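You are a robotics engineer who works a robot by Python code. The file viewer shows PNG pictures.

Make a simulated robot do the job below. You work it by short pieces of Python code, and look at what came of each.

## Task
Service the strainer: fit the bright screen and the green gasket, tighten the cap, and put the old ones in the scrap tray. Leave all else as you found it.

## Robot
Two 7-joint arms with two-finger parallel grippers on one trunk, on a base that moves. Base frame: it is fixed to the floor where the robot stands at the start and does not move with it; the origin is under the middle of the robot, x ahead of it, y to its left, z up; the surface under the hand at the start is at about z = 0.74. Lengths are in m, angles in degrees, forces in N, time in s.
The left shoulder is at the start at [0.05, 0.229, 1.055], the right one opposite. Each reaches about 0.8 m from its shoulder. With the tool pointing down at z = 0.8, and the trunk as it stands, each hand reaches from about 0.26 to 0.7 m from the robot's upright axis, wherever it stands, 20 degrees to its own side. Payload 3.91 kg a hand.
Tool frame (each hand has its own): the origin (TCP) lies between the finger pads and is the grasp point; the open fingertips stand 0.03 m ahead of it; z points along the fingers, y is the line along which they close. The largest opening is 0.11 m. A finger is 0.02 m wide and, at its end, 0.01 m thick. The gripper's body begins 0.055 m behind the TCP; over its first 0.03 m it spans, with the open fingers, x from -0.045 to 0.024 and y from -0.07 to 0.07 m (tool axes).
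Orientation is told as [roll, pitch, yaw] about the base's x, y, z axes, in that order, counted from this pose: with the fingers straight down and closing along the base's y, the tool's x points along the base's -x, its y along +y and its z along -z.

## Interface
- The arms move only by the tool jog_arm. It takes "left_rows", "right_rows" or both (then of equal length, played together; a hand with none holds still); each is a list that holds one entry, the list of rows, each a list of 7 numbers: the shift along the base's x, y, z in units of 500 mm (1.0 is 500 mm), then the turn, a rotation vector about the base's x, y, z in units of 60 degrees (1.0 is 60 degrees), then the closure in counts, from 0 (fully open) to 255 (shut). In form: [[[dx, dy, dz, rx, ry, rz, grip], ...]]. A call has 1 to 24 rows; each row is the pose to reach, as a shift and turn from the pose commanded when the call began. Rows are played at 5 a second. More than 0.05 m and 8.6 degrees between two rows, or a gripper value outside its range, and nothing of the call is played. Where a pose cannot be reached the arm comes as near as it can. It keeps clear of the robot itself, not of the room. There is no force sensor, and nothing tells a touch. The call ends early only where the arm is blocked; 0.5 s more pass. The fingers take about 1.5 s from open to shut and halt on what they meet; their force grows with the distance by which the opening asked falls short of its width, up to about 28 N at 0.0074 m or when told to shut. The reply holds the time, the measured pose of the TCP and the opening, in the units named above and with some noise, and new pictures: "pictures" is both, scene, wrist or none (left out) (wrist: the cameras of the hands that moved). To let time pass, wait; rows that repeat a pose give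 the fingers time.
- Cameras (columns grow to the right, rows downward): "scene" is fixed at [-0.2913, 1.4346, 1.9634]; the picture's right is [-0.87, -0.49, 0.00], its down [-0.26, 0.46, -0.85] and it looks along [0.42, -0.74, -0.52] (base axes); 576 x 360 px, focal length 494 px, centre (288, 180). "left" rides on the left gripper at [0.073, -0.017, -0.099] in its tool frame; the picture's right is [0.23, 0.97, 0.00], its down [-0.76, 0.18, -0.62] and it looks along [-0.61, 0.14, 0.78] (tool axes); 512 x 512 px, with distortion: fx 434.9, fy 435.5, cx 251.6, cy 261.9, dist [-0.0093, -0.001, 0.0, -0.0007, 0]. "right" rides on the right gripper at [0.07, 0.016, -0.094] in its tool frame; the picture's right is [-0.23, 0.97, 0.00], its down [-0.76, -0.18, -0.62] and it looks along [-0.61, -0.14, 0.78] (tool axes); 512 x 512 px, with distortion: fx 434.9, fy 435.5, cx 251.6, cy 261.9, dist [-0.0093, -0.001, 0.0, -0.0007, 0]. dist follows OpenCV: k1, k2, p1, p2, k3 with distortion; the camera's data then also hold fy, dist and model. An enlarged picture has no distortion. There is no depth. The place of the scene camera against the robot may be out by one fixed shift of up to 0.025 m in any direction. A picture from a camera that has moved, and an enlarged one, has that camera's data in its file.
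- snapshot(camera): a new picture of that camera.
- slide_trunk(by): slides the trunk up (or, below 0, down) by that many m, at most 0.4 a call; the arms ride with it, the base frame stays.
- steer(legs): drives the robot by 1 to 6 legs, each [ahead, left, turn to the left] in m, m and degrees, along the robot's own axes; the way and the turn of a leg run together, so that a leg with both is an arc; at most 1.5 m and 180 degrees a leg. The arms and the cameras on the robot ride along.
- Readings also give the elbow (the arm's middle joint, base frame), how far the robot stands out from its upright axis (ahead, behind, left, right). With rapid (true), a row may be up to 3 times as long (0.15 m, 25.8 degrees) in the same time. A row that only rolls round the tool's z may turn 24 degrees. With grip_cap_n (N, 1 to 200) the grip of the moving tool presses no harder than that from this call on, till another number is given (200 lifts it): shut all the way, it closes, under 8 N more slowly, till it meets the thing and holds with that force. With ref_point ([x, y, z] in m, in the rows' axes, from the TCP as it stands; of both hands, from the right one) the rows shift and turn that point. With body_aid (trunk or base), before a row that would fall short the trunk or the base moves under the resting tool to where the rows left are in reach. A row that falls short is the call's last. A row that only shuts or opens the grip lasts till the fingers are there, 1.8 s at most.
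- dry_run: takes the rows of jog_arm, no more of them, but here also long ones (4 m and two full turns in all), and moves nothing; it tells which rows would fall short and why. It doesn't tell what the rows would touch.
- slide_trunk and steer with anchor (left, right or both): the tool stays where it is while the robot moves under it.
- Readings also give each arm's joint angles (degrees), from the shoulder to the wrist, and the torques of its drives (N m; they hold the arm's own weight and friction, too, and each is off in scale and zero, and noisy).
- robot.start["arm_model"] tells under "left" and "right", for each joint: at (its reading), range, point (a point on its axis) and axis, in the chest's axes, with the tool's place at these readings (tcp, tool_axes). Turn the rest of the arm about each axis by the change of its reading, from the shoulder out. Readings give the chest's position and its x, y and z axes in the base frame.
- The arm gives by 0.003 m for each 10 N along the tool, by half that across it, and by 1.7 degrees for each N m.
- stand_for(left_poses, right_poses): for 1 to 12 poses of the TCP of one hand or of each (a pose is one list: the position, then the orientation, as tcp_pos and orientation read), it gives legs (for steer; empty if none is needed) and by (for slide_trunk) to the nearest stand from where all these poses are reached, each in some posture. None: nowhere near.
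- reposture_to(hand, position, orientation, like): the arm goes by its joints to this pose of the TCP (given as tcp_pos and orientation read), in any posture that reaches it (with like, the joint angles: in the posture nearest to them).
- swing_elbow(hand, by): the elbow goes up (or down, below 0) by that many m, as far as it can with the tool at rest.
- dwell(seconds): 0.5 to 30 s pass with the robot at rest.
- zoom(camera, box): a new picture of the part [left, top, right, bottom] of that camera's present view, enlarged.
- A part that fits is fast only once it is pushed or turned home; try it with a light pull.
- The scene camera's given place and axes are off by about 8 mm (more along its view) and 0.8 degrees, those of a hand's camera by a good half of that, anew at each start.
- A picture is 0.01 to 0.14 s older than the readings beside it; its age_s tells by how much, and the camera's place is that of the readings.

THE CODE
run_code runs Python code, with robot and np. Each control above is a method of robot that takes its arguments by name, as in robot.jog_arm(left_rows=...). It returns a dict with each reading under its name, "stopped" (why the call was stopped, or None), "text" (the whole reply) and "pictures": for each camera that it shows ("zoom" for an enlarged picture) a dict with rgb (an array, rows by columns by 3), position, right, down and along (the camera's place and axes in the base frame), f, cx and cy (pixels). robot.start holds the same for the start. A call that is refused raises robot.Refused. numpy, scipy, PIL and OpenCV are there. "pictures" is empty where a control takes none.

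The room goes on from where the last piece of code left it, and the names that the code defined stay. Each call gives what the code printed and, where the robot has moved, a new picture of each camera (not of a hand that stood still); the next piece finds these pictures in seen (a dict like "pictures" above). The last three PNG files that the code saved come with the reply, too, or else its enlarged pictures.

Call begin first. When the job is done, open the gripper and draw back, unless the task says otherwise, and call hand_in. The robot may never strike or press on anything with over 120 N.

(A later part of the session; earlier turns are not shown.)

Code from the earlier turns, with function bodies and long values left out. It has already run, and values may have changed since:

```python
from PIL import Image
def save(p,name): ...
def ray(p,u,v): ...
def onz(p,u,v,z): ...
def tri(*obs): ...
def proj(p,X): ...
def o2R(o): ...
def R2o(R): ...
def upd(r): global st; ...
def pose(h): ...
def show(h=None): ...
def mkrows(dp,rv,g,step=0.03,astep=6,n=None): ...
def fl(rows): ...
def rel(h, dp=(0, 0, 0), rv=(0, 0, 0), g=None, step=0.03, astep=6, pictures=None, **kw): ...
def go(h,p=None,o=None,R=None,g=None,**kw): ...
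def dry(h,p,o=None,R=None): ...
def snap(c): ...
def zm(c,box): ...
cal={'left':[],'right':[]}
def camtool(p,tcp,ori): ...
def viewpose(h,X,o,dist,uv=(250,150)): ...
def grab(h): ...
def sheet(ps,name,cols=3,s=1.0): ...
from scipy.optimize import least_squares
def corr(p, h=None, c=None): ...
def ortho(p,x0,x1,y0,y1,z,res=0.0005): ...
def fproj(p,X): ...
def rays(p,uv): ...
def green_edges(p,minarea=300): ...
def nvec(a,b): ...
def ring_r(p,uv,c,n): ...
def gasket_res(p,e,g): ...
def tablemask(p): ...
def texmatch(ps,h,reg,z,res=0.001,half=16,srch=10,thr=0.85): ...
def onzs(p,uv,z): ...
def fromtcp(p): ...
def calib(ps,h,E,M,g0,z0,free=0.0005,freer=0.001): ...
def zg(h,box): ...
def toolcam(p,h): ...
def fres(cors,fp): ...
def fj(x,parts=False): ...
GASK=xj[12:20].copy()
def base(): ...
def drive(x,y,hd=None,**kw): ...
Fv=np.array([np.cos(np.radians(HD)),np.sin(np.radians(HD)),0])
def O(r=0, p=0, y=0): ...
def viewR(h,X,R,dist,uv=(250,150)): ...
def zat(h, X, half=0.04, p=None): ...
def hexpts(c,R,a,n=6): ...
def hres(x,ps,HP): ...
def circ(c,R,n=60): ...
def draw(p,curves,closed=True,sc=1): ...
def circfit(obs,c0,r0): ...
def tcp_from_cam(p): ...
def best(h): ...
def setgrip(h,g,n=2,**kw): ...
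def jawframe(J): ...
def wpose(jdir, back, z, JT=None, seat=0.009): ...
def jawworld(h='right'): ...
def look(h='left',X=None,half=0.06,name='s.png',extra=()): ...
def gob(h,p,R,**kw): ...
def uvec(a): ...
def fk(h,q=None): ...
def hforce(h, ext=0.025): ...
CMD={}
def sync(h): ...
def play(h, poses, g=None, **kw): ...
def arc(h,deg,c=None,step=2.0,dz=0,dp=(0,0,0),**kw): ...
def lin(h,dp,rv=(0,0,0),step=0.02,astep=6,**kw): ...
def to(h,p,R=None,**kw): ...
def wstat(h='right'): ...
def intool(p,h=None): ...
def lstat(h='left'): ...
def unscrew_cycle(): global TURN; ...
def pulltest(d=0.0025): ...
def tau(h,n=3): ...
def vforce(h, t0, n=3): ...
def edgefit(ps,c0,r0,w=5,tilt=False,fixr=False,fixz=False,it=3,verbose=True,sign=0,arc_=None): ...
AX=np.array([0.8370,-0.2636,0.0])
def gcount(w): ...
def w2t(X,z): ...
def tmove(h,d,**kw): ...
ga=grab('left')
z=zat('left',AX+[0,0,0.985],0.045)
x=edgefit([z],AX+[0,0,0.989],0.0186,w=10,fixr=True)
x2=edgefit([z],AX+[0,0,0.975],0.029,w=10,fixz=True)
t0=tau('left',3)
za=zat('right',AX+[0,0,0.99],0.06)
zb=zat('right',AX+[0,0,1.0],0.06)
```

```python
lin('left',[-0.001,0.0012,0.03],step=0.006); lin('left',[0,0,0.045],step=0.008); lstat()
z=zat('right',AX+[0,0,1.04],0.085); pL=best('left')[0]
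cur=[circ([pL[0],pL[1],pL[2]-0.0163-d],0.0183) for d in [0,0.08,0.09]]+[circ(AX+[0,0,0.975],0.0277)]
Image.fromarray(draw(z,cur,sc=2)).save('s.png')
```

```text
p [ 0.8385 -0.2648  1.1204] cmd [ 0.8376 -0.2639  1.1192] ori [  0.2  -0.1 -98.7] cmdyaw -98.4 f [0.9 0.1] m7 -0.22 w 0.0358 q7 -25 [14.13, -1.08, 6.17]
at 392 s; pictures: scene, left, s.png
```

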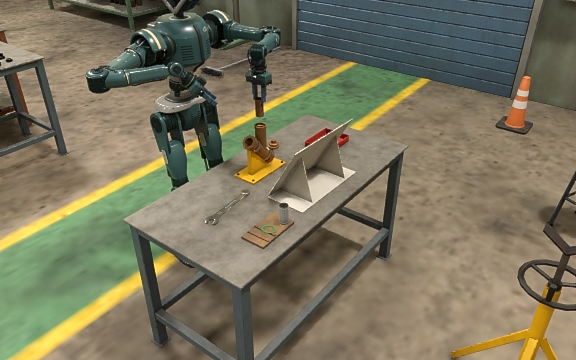

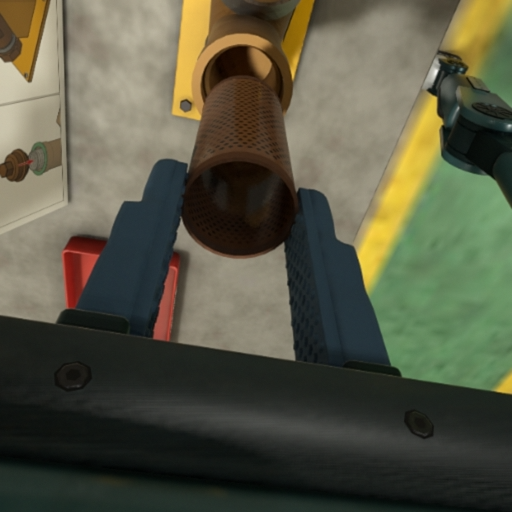

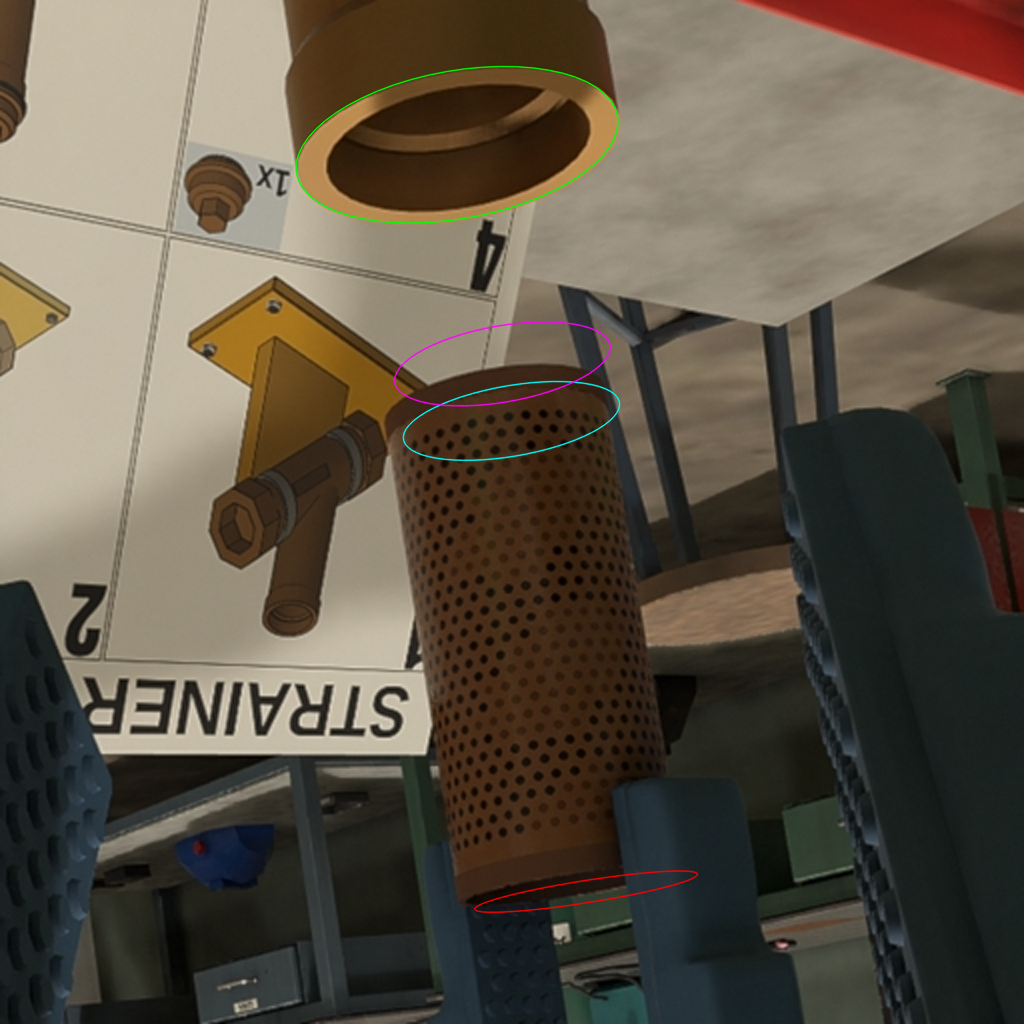

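```python
SS=np.array([0.705,-0.608,0.0])
to('left',[0.78,-0.5,1.13],step=0.03); to('left',SS+[0,0,1.06],step=0.03)
upd(robot.slide_trunk(by=-0.13)); sync('left'); print(dry('left',SS+[0,0,0.84],R=O(0,0,90)))
to('left',SS+[0,0,0.86],O(0,0,90),step=0.015); sync('left'); 
to('left',SS+[0,0,0.849],O(0,0,90),step=0.005); lstat(); t0=tau('left',3)
for i in range(8):
    lin('left',[0,0,-0.0015]); f=vforce('left',t0,2); print(best('left')[0],CMD['left'][0][2],'down force %.1f'%f)
    if f>3: break
```

```text
every row is in reach
p [ 0.7049 -0.6081  0.8483] cmd [ 0.705 -0.608  0.849] ori [  0.1   0.1 -98.3] cmdyaw -98.4 f [-0.5  0.6] m7 -0.21 w 0.0358 q7 -76 [14.17, 0.75, 4.97]
[ 0.7052 -0.6094  0.8477] 0.8475 down force 0.2
[ 0.7047 -0.6094  0.8455] 0.8460000000000001 down force -0.0
[ 0.7043 -0.6086  0.8432] 0.8445000000000001 down force 0.7
[ 0.705  -0.6081  0.8433] 0.8430000000000002 down force 3.3
at 405 s; pictures: scene, right, left
```

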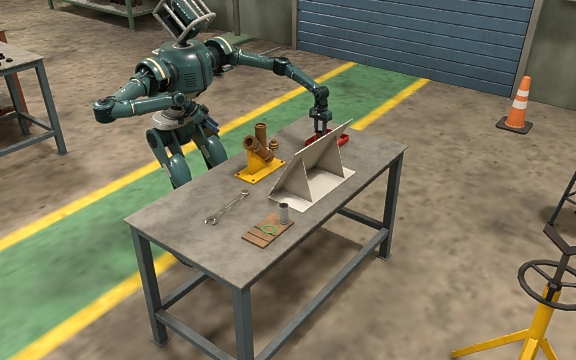

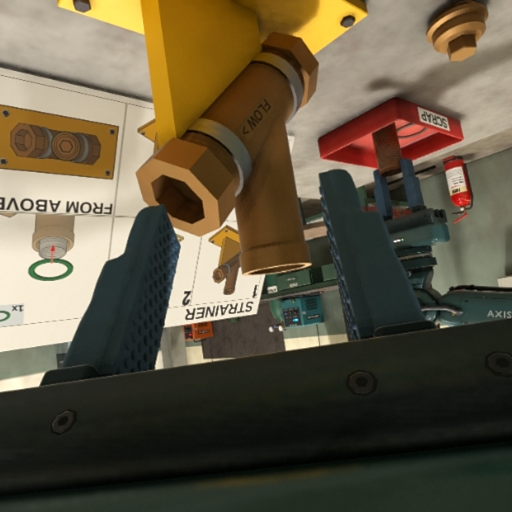

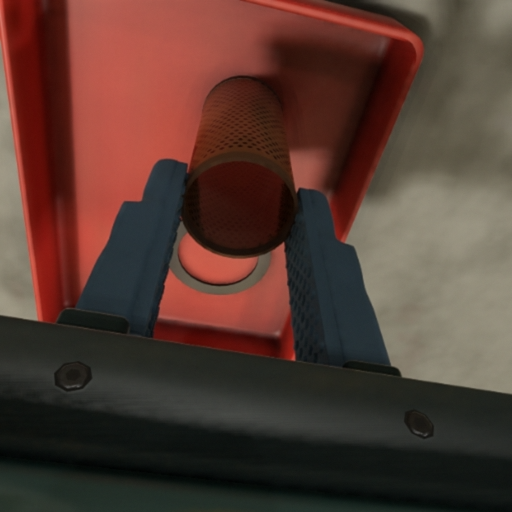

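```python
lin('left',[0,0,0.0006]); setgrip('left',gcount(0.06),3)
lin('left',[0,0,0.05],step=0.01); lin('left',[0,0,0.07],step=0.025); ga=grab('left')
upd(robot.slide_trunk(by=0.13)); sync('left'); sync('right')
to('left',[0.83,-0.36,1.14],O(0,0,0),g=0,step=0.035,astep=8); sync('left')
R=O(0,22,-10); p=viewR('left',AX+[0,0,0.975],R,0.23,(250,160)); print(p,dry('left',p,R=R)[:80])
to('left',p,R); sync('left')
z=zat('left',AX+[0,0,0.97],0.036)
im=np.clip((z['rgb']/255.)**0.55*255,0,255)
sheet([ga,im],'s.png',cols=2); print(z['position'])
```

```text
[ 0.8187 -0.2531  1.0847] every row is in reach
[ 0.8538 -0.249   1.2013]
at 416 s; pictures: scene, right, left, s.png
```

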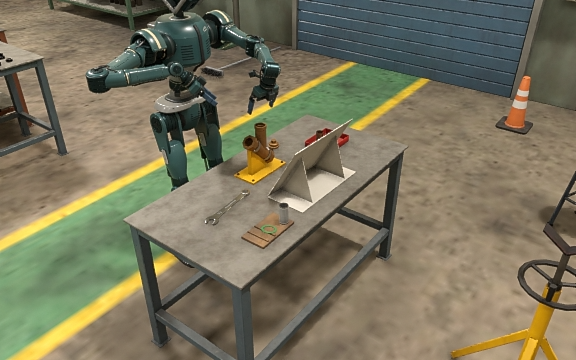

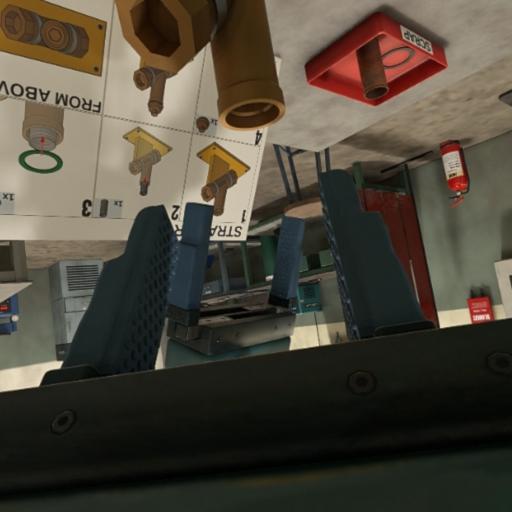

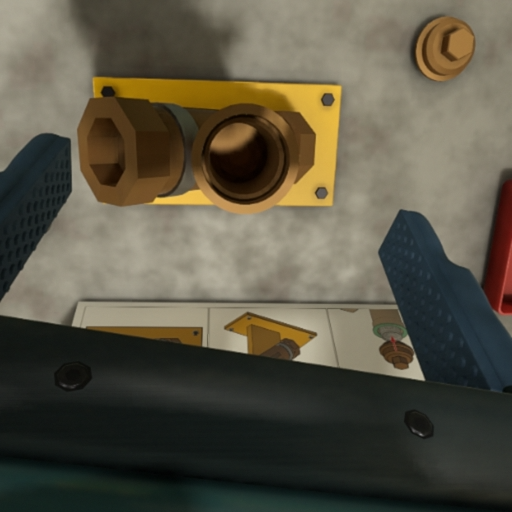

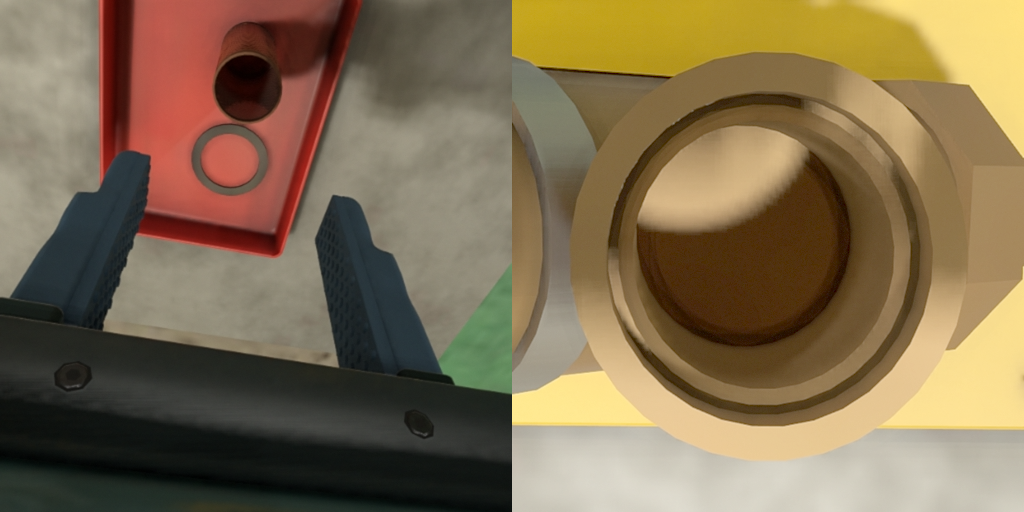

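```python
HOME=base().copy(); print(HOME)
def rb(f,l,z):
    b=base(); a=np.radians(b[2]); return np.array([b[0]+f*np.cos(a)-l*np.sin(a),b[1]+f*np.sin(a)+l*np.cos(a),z])
to('left',rb(0.42,0.22,1.18),O(0,0,0),step=0.035); sync('right')
to('right',rb(0.42,-0.22,1.18),O(0,0,0),g=0,step=0.035); show()
r=drive(1.50,-0.36); r=drive(1.66,0.80); 
r=upd(robot.steer(legs=[[0,0,float(261.6-base()[2])]])); print(base())
```

```text
[  1.3369  -0.3381 171.8   ]
left [ 0.8904 -0.4982  1.1796] [0.0, -0.1, 171.8] w 0.1096 q [97.1, 53.3, -83.0, 111.2, -81.4, 100.3, -120.9] el [1.0225, -0.7616, 1.3129]
right [ 0.9523 -0.06    1.1782] [0.2, 0.0, 171.4] w 0.1099 q [89.5, 51.4, -73.6, 110.5, -84.4, 104.9, -120.0] el [1.1489, 0.1513, 1.2889]
base [1.4985, -0.3594, 171.8] [0.467, 0.295, 0.529, 0.526]
base [1.6563, 0.7952, 171.6] [0.467, 0.295, 0.529, 0.527]
[  1.658    0.7945 -98.5   ]
at 437 s; pictures: scene, right, left
```

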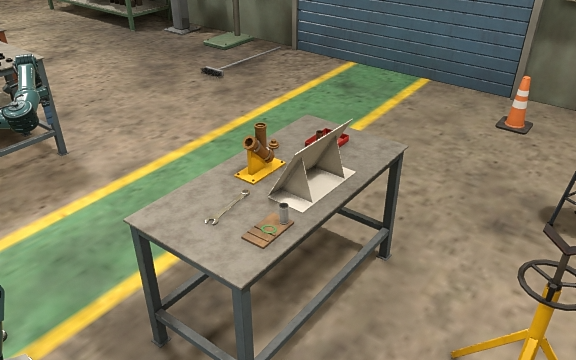

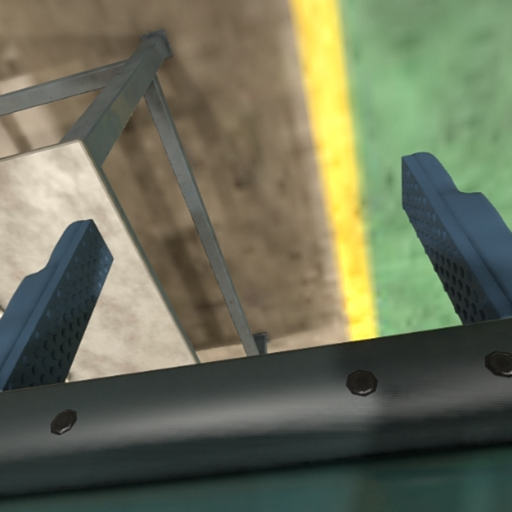

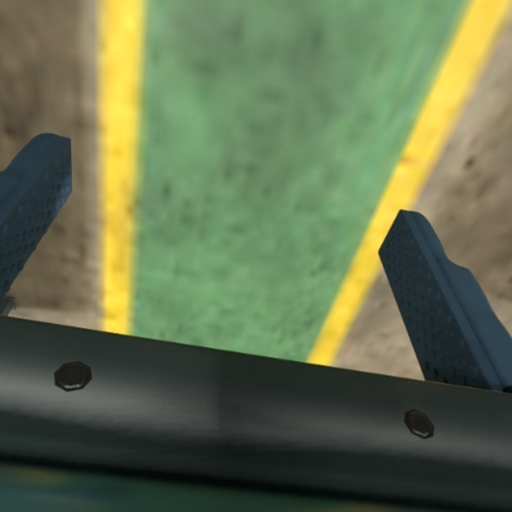

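```python
r=drive(0.85,0.86); r=drive(0.08,0.86)
r=upd(robot.steer(legs=[[0,0,float(-8.4-base()[2])]])); print(base())
r=drive(0.085,0.17,-8.4); show()
```

```text
base [0.8441, 0.8509, -97.2] [0.468, 0.295, 0.529, 0.527]
base [0.0845, 0.8668, -98.0] [0.467, 0.295, 0.529, 0.527]
[  0.082    0.8679 -10.1   ]
base [0.0862, 0.1627, -7.8] [0.467, 0.295, 0.53, 0.525]
left [0.5333 0.3229 1.1794] [-0.1, -0.1, -7.8] w 0.1096 q [97.1, 53.3, -82.9, 111.2, -81.4, 100.3, -120.9] el [0.4008, 0.5858, 1.3144]
right [ 0.475  -0.1145  1.1791] [0.1, -0.2, -7.9] w 0.1099 q [89.5, 51.3, -73.6, 110.6, -84.5, 104.8, -120.0] el [0.284, -0.3337, 1.2892]
at 462 s; pictures: scene, right, left
```

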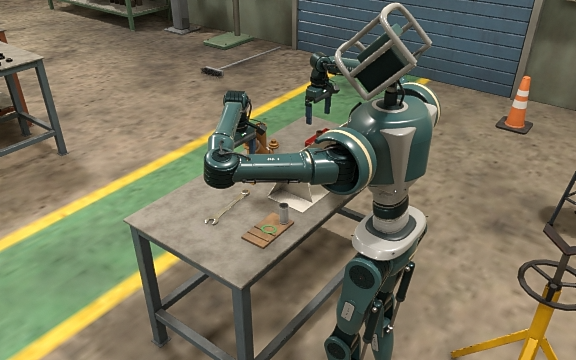

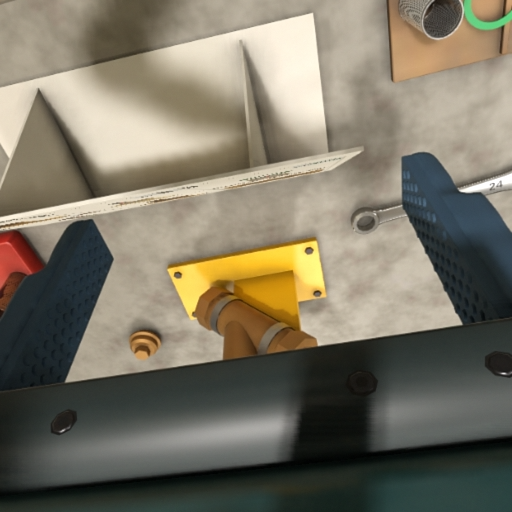

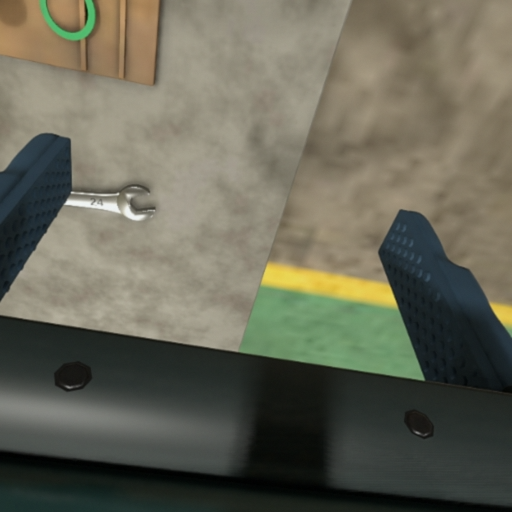

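```python
sync('left'); sync('right')
ps=[corr(p) for p in cal['left']]
print(tri((ps[0],81/0.8,91/0.8),(ps[7],128,214)))
NS=np.array([0.528,0.055,0.836])
Rf=o2R([0,0,-8.4])
p=viewR('left',NS,Rf,0.22,(245,130)); print(p,dry('left',p,R=Rf))
to('left',[p[0],p[1]+0.03,1.05],Rf,step=0.035); to('left',p,Rf,step=0.025); sync('left')
z=zat('left',NS,0.04)
Image.fromarray(draw(z,[circ(NS,0.0183)],sc=2)).save('s.png')
```

```text
(array([0.5285, 0.0574, 0.8274]), [0.0004, 0.0004])
[0.5227 0.0579 0.942 ] every row is in reach
at 466 s; pictures: scene, left, s.png
```

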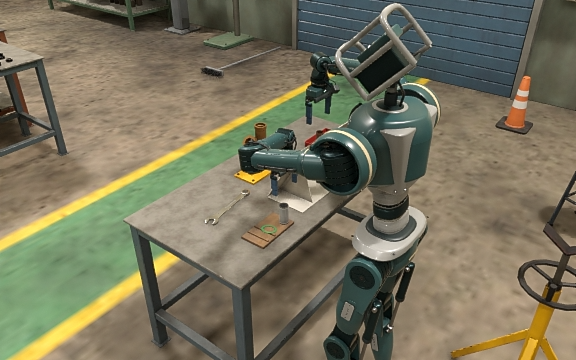

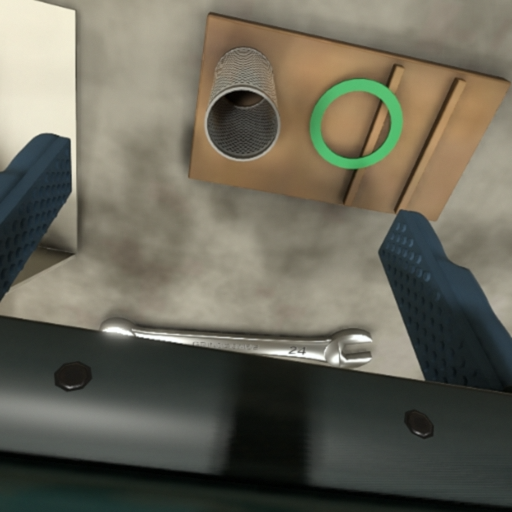

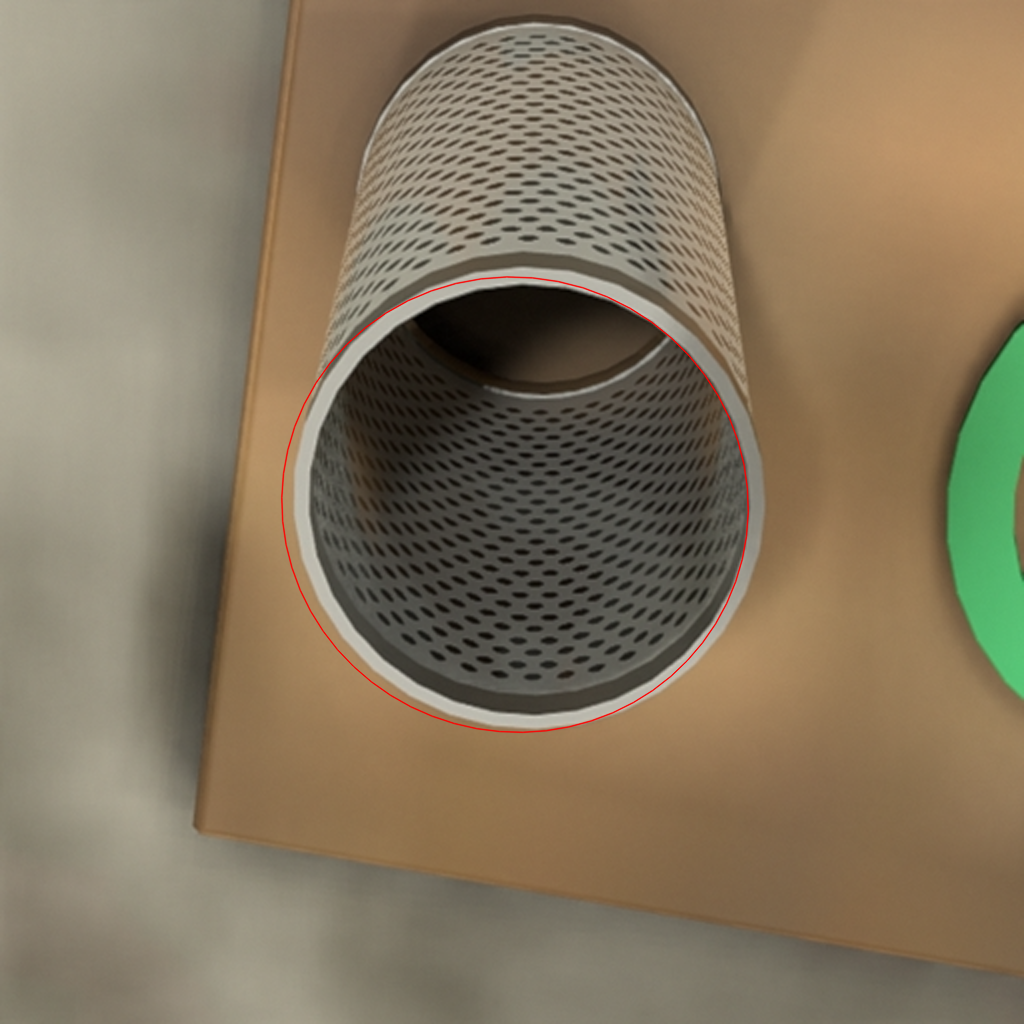

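```python
x=edgefit([z],NS+[-0.0007,0.001,0],0.0184,w=4,fixr=True,sign=-1)
NS=x[:3].copy()
to('left',[NS[0],NS[1],0.875],Rf,g=gcount(0.056),step=0.015); lstat()
z=zat('left',NS,0.035); x=edgefit([z],NS,0.0184,w=8,fixr=True,sign=-1); print(w2t(x[:3],z))
Image.fromarray(draw(z,[circ(x[:3],x[3])],sc=2)).save('s.png')
```

```text
[0.5272 0.056  0.8365 0.0184 0.     0.    ] n 72 med px 0.21
p [0.5294 0.057  0.8742] cmd [0.5272 0.056  0.875 ] ori [-0.2 -0.1 -8.9] cmdyaw -8.4 f [-1.   0.4] m7 -0.20 w 0.0749 q7 -110 [12.8, -2.24, 5.75]
[0.5315 0.0569 0.8282 0.0184 0.     0.    ] n 24 med px 1.01
[-0.0024  0.001   0.046 ]
at 468 s; pictures: scene, left, s.png
```

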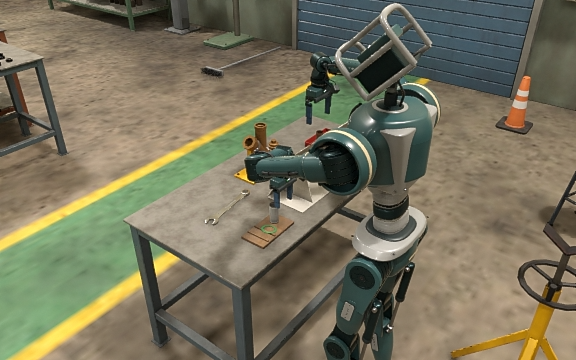

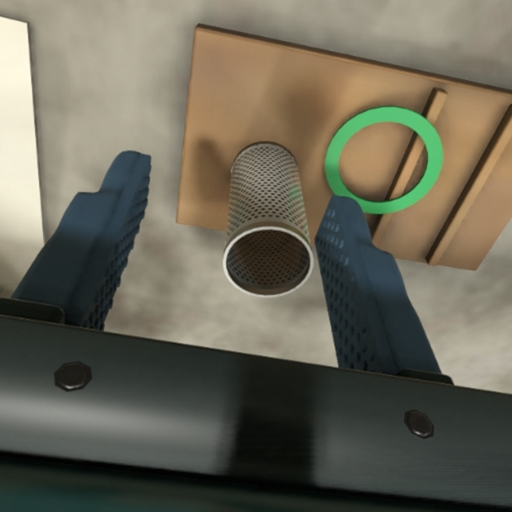

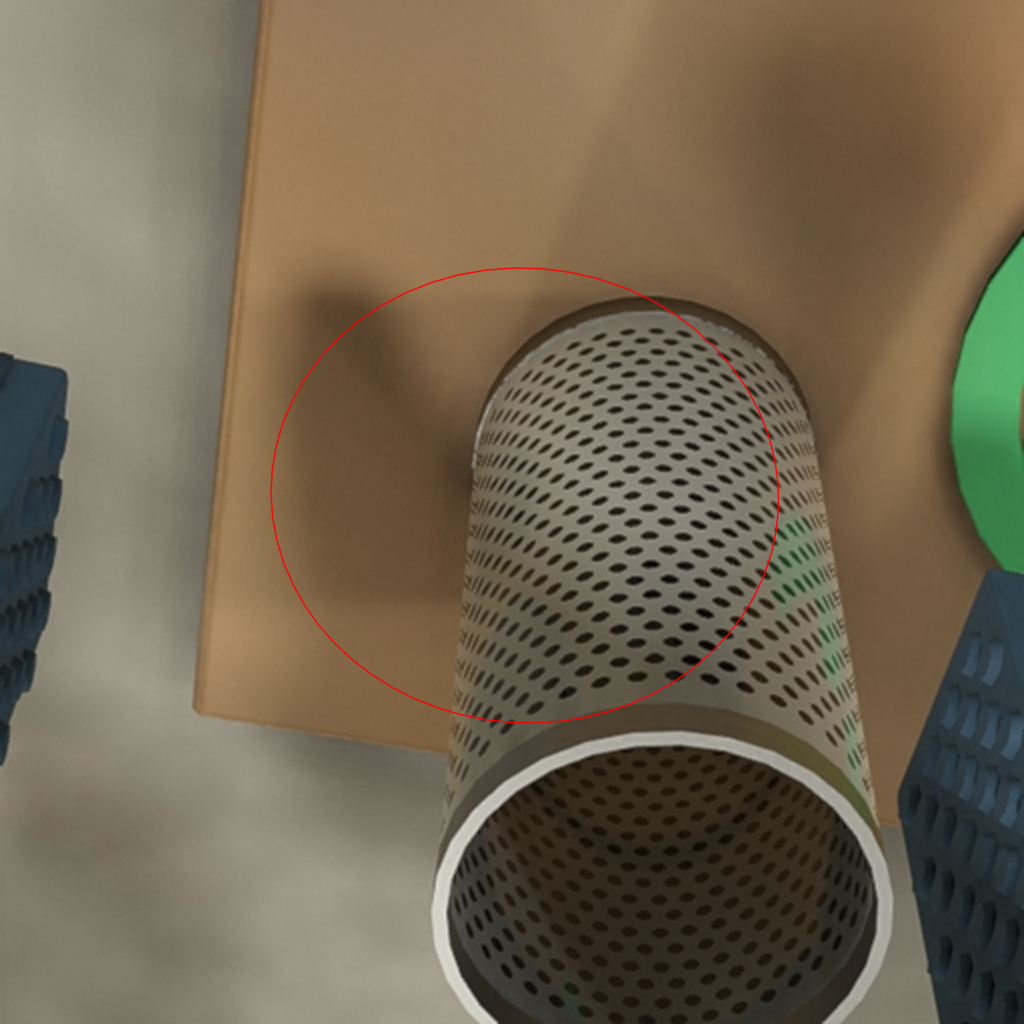

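```python
upd(robot.dwell(seconds=1.5)); lstat()
q=corr(grab('left'))
print('board corners now',onz(q,198,26,0.754),onz(q,177,222,0.754))
print('before',onz(ps[0],79/0.8,16/0.8,0.754),onz(ps[7],67,245,0.754))
e=green_edges(q); print('gasket now',onzs(q,e[1],0.7615).mean(0) if e else None,'before',GASK[:3])
N2=onz(q,268,261,0.8365); print('screen now',N2)
z=zat('left',N2,0.035); x=edgefit([z],N2,0.0184,w=8,fixr=True,sign=-1); print(w2t(x[:3],z))
sheet([draw(z,[circ(x[:3],x[3]),circ(x[:3]-[0,0,0.082],x[3])]),zm('scene',[235,180,325,260])],'s.png',cols=2)
```

```text
p [0.5295 0.057  0.8743] cmd [0.5272 0.056  0.875 ] ori [-0.2 -0.1 -8.8] cmdyaw -8.4 f [-0.3 -0.2] m7 -0.20 w 0.0568 q7 -110 [12.72, -2.26, 5.5]
board corners now [0.4946 0.0336 0.754 ] [0.6007 0.0214 0.754 ]
before [0.494  0.0356 0.754 ] [0.5985 0.0235 0.754 ]
gasket now [0.5497 0.131  0.7615] before [0.551  0.1331 0.7615]
screen now [0.5607 0.0697 0.8365]
[0.5641 0.0702 0.8343 0.0184 0.     0.    ] n 71 med px 0.22
[-0.0325  0.0191  0.0399]
at 470 s; pictures: scene, left, s.png
```

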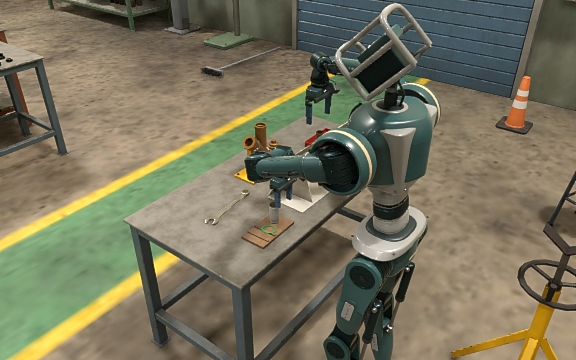

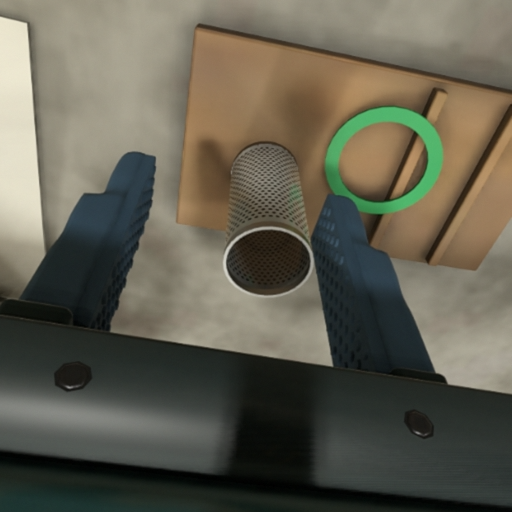

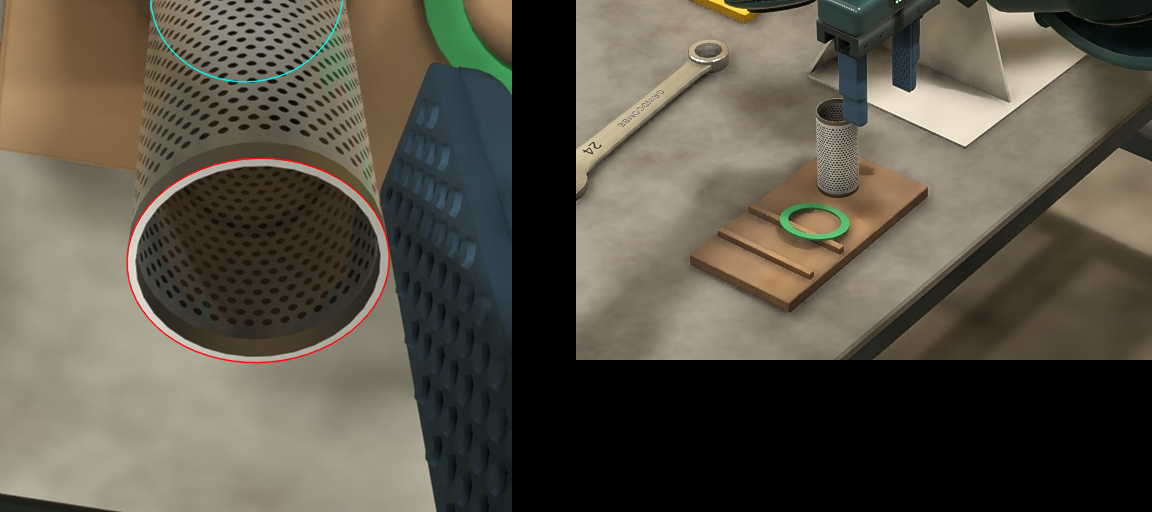

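```python
lin('left',[0,0,0.004]); tmove('left',[-0.0315,0.0188,0],step=0.012); lstat()
NS=x[:3].copy()
z=zat('left',NS,0.04); x=edgefit([z],NS,0.0184,w=12,fixr=True,sign=-1); print(w2t(x[:3],z))
Image.fromarray(draw(z,[circ(x[:3],x[3])],sc=1.5)).save('s.png')
```

```text
p [0.5627 0.0713 0.8769] cmd [0.5611 0.07   0.879 ] ori [-0.3 -0.  -8.8] cmdyaw -8.4 f [-0.4 -0.5] m7 -0.20 w 0.0568 q7 -117 [12.85, -2.1, 5.7]
[0.5654 0.0702 0.8341 0.0184 0.     0.    ] n 72 med px 0.25
[-0.0029  0.0001  0.0429]
at 471 s; pictures: scene, left, s.png
```

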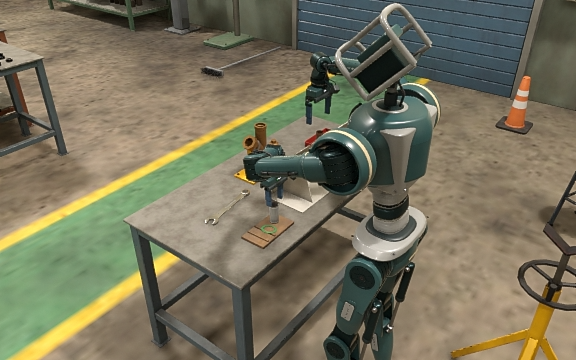

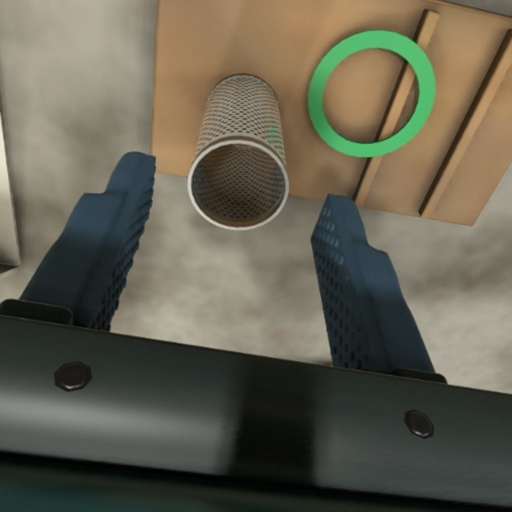

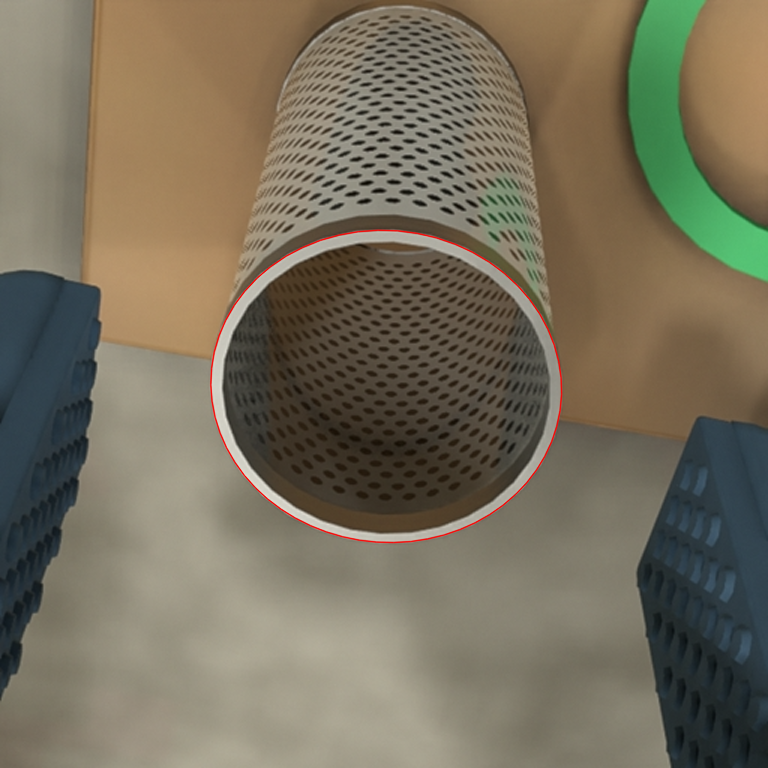

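```python
tmove('left',[-0.0022,0.0,0.0235],step=0.008); lstat()
z=zat('left',NS,0.04); x=edgefit([z],x[:3],0.0184,w=12,fixr=True,sign=-1); d=w2t(x[:3],z); print(d)
if np.hypot(d[0],d[1])<0.004:
    setgrip('left',255,4,grip_cap_n=16); lstat()
    lin('left',[0,0,0.03],step=0.008); lstat()
    z=zat('left',NS+[0,0,0.02],0.05); x=edgefit([z],x[:3]+[0,0,0.03],0.0184,w=12,fixr=True,sign=-1); print(w2t(x[:3],z))
Image.fromarray(draw(z,[circ(x[:3],x[3]),circ(x[:3]-[0,0,0.082],x[3])],sc=1.5)).save('s.png')
```

```text
p [0.5642 0.0707 0.8548] cmd [0.5633 0.0697 0.8555] ori [-0.2 -0.1 -8.8] cmdyaw -8.4 f [-0.3  0. ] m7 -0.21 w 0.0568 q7 -119 [12.84, -2.19, 4.81]
[0.5652 0.0703 0.8338 0.0184 0.     0.    ] n 72 med px 0.22
[-0.001  -0.0001  0.0214]
p [0.5644 0.0709 0.8548] cmd [0.5633 0.0697 0.8555] ori [-0.2 -0.1 -8.4] cmdyaw -8.4 f [-0.9 -0.3] m7 -0.16 w 0.0360 q7 -119 [12.6, -1.88, 4.74]
p [0.5649 0.0729 0.8832] cmd [0.5633 0.0697 0.8855] ori [-0.2 -0.1 -8.3] cmdyaw -8.4 f [-0.3 -0.7] m7 -0.10 w 0.0360 q7 -116 [12.82, -1.5, 6.0]
[0.5654 0.0721 0.861  0.0184 0.     0.    ] n 68 med px 0.24
[-0.0011 -0.0002  0.0214]
at 476 s; pictures: scene, left, s.png
```

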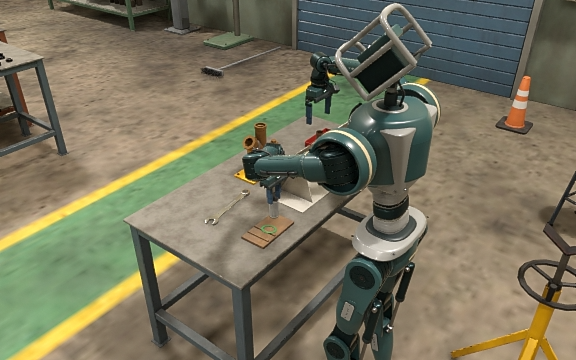

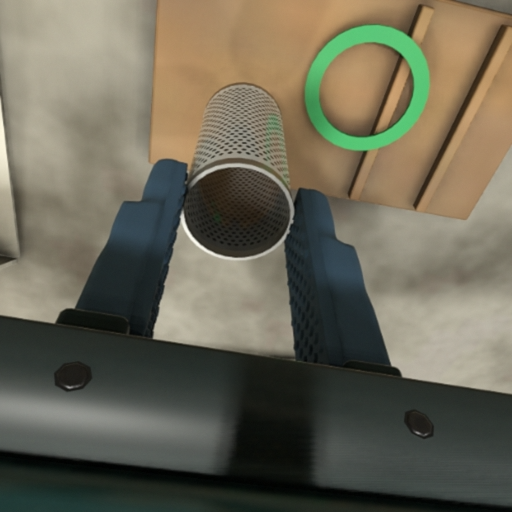

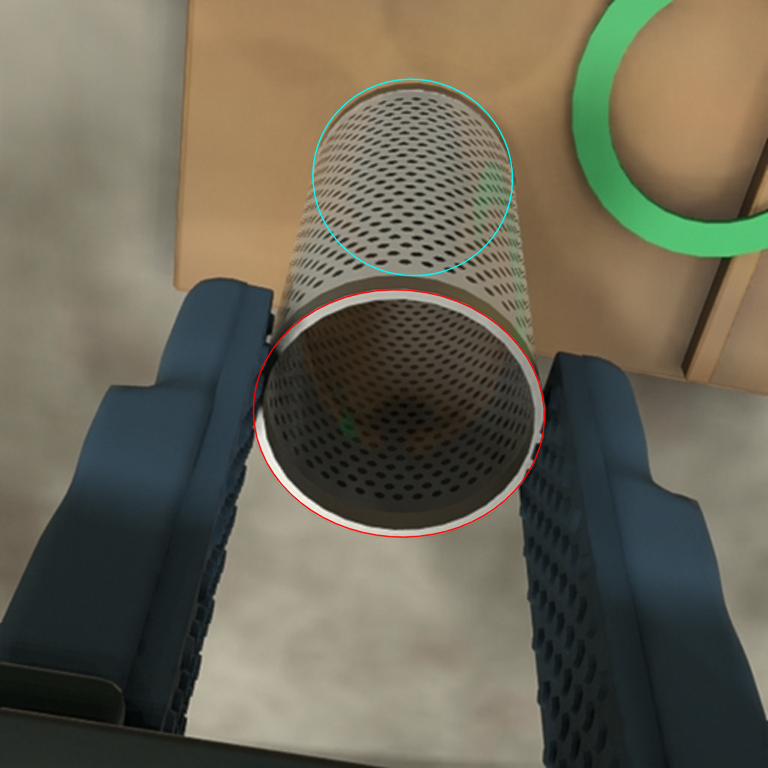

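```python
SCRT=w2t(x[:3],z); scr_ref=grab('left')
lin('left',[0,0,0.08],step=0.02); to('left',rb(0.42,0.25,1.17),step=0.025); sync('left')
sync('right'); Rgr=o2R([0,0,-8.4-90])
to('right',[0.50,0.10,1.17],o2R([0,0,-50]),step=0.035,astep=8)
G=GASK[:3].copy()
p=viewR('right',G,Rgr,0.21,(255,130)); print(p,dry('right',p,R=Rgr),dry('right',G+[0,0,0.022],R=Rgr))
to('right',p+[0,0,0.1],Rgr,step=0.035,astep=8); to('right',p,Rgr,step=0.025); sync('right'); show('right')
def gfit(z,g0,verbose=True):
    e=green_edges(z,2000)
    def f(y): return gasket_res(z,e,np.r_[y,GASK[5:7],0.0015])/0.0001
    s=least_squares(f,g0[:5],loss='soft_l1',x_scale=[.001]*3+[.02]*2)
    if verbose: print('gasket',s.x,'tilt %.1f'%np.degrees(np.arctan(np.hypot(*s.x[3:5]))),'res %.2f mm'%(np.median(np.abs(s.fun))*0.1),'tool',w2t(s.x[:3],z))
    return s.x
z=zat('right',G,0.05); g=gfit(z,GASK)
Image.fromarray(z['rgb']).save('s.png')
```

```text
[0.55   0.139  0.8622] every row is in reach every row is in reach
right [0.5495 0.1398 0.8633] [-0.4, 0.1, -98.0] w 0.1099 q [66.1, -0.5, -99.9, 61.3, -107.0, 70.8, -23.1] el [0.3867, -0.0924, 1.1548]
gasket [ 0.5515  0.133   0.7596 -0.0142 -0.1637] tilt 9.3 res 0.15 mm tool [-0.0057  0.0034  0.103 ]
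at 486 s; pictures: scene, right, left, s.png
```

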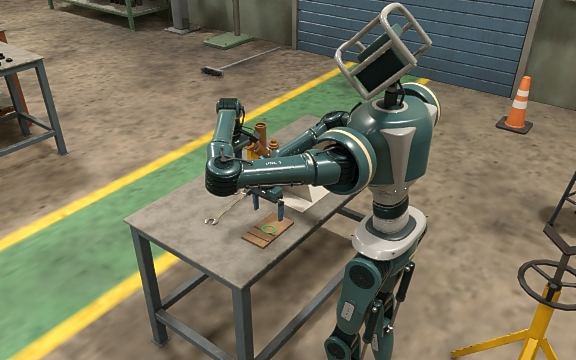

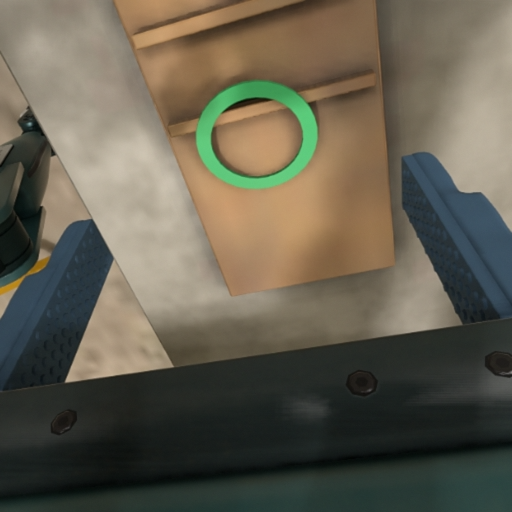

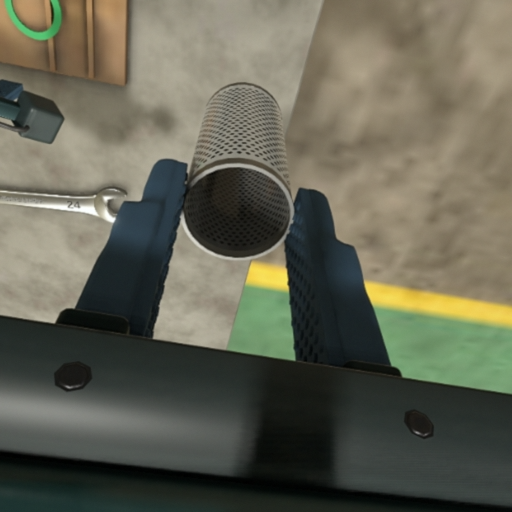

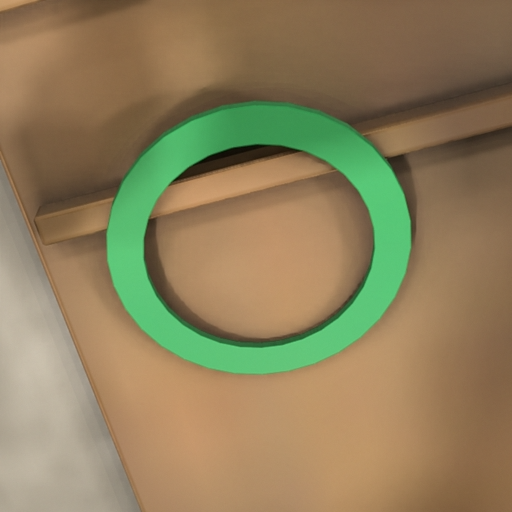

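```python
rib=onzs(z,[(45,243),(512,128)],0.760); u=rib[1]-rib[0]; u/=np.linalg.norm(u); print(rib,np.degrees(np.arctan2(u[1],u[0])),np.cross(u,g[:3]-rib[0])[2])
n=nvec(-0.019,-0.166); zt=-n; yt=np.array([np.cos(np.radians(-8.0)),np.sin(np.radians(-8.0)),0]); yt-=zt*(yt@zt); yt/=np.linalg.norm(yt)
Rgk=np.stack([np.cross(yt,zt),yt,zt],1); print(R2o(Rgk))
G=g[:3].copy(); print(dry('right',G+n*0.025,R=Rgk))
to('right',G+n*0.05,Rgk,g=gcount(0.078),step=0.015); upd(robot.dwell(seconds=1)); lstat('right')
z=zat('right',G,0.05); g=gfit(z,g)
```

```text
[[0.5131 0.1501 0.76  ]
 [0.6033 0.1394 0.76  ]] -6.778035621919101 -0.012403509949193647
[ -0.2423   9.4825 -98.    ]
every row is in reach
p [0.5508 0.124  0.8083] cmd [0.5506 0.1249 0.8089] ori [  0.2   9.4 -98.4] cmdyaw -98.0 f [0.3 0.9] m7 -0.03 w 0.0777 q7 -31 [15.37, -1.7, 4.32]
gasket [ 0.5523  0.1328  0.7606 -0.0157 -0.1633] tilt 9.3 res 0.15 mm tool [ 0.0015 -0.0004  0.0495]
at 489 s; pictures: scene, right, 904_zoom.png
```

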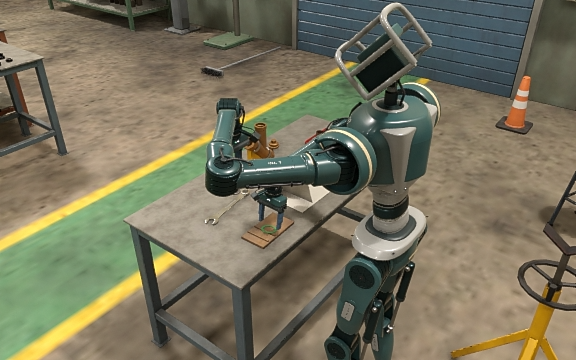

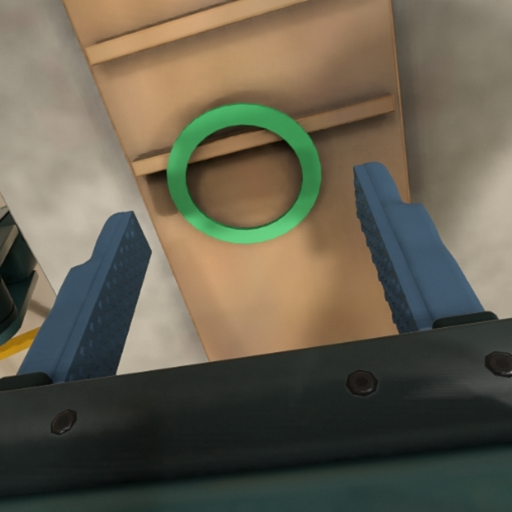

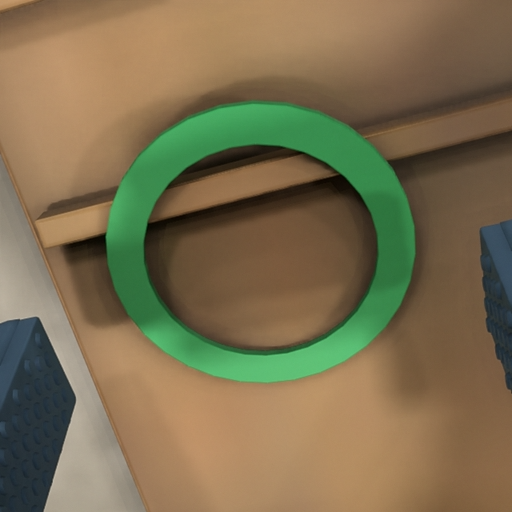

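```python
t0=tau('right',3)
tmove('right',[0.0002,-0.0004,0.0205],step=0.006); lstat('right')
z=zat('right',G,0.05); g=gfit(z,g); d=w2t(g[:3],z); print(vforce('right',t0))
tmove('right',[d[0]-0.0012,d[1],d[2]-0.0252],step=0.002); lstat('right')
z=zat('right',G,0.06); g=gfit(z,g); print(vforce('right',t0))
Image.fromarray(draw(z,[],sc=2)).save('s.png')
```

```text
p [0.5523 0.1276 0.7867] cmd [0.5506 0.1285 0.7887] ori [  0.1   9.4 -98.4] cmdyaw -98.0 f [-0.2  1.4] m7 0.02 w 0.0777 q7 -34 [14.87, -2.21, 4.25]
gasket [ 0.552   0.1333  0.7587 -0.0139 -0.1605] tilt 9.2 res 0.16 mm tool [ 0.0012 -0.0014  0.0289]
0.476550775815626
p [0.5518 0.1289 0.7837] cmd [0.5493 0.1292 0.7851] ori [  0.2   9.5 -98.4] cmdyaw -98.0 f [0.9 0.8] m7 -0.04 w 0.0777 q7 -34 [14.85, -1.65, 3.9]
gasket [ 0.553   0.134   0.7582 -0.0163 -0.1643] tilt 9.4 res 0.14 mm tool [ 0.0009 -0.0001  0.0264]
0.893395734082539
at 493 s; pictures: scene, right, s.png
```

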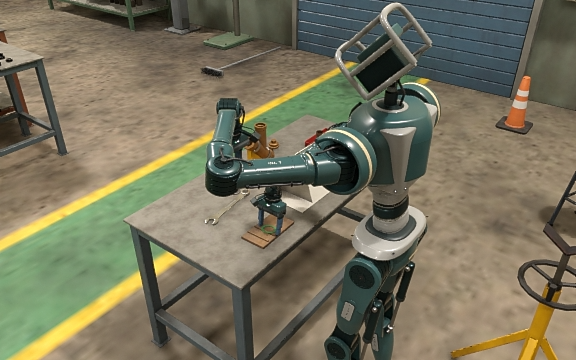

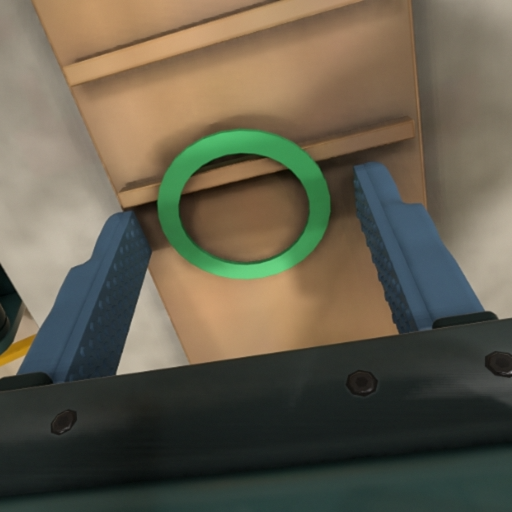

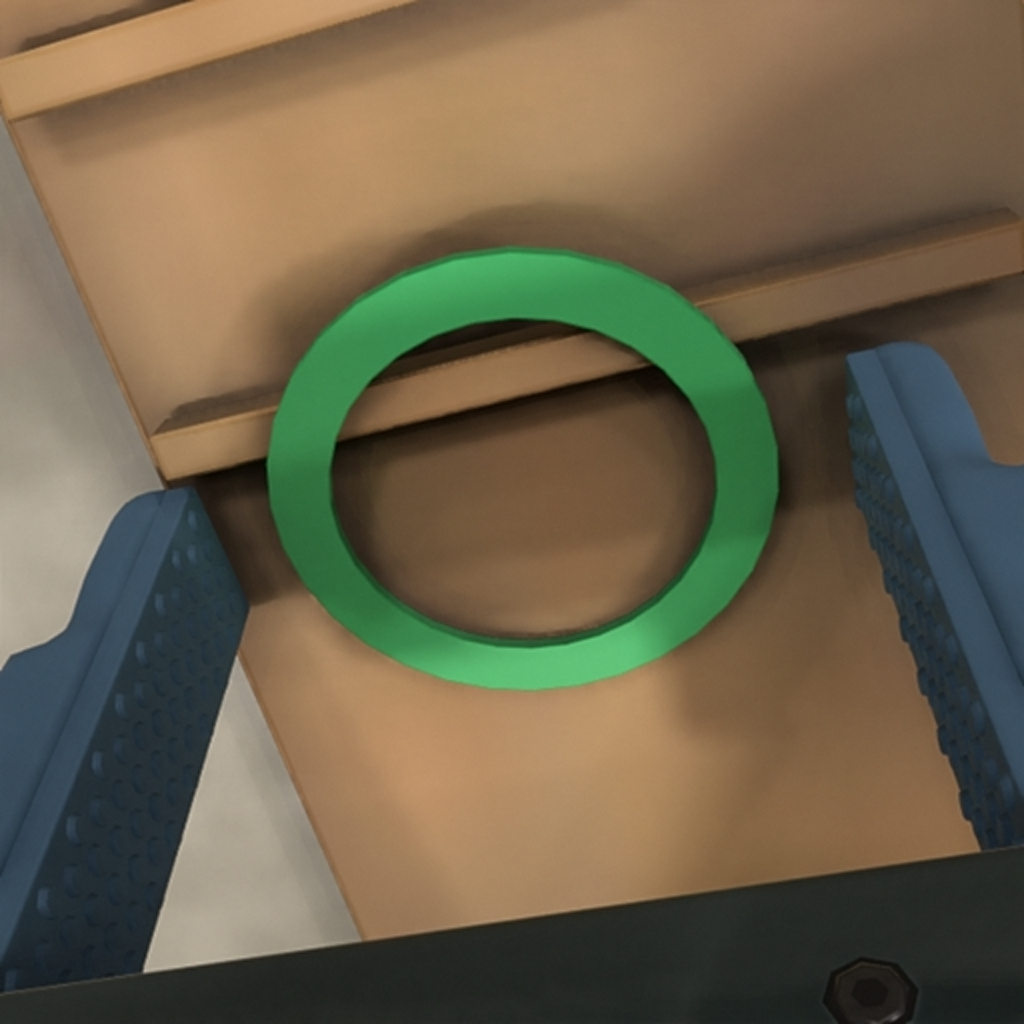

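```python
za=zg('right',[100,190,200,290])
tmove('right',[0,0,0.0012],step=0.002); lstat('right')
z=zat('right',G,0.06); g=gfit(z,g); print(vforce('right',t0))
zb=zg('right',[100,190,200,290]); sheet([za,zb],'s.png',cols=2)
```

```text
p [0.5507 0.1276 0.7836] cmd [0.5493 0.1294 0.7839] ori [  0.1   9.4 -98.4] cmdyaw -98.0 f [-0.5  1.5] m7 -0.00 w 0.0776 q7 -34 [13.55, -2.56, 3.62]
gasket [ 0.551   0.1333  0.758  -0.015  -0.1622] tilt 9.3 res 0.16 mm tool [ 0.0012 -0.0002  0.0258]
3.3615024165879523
at 495 s; pictures: scene, s.png
```

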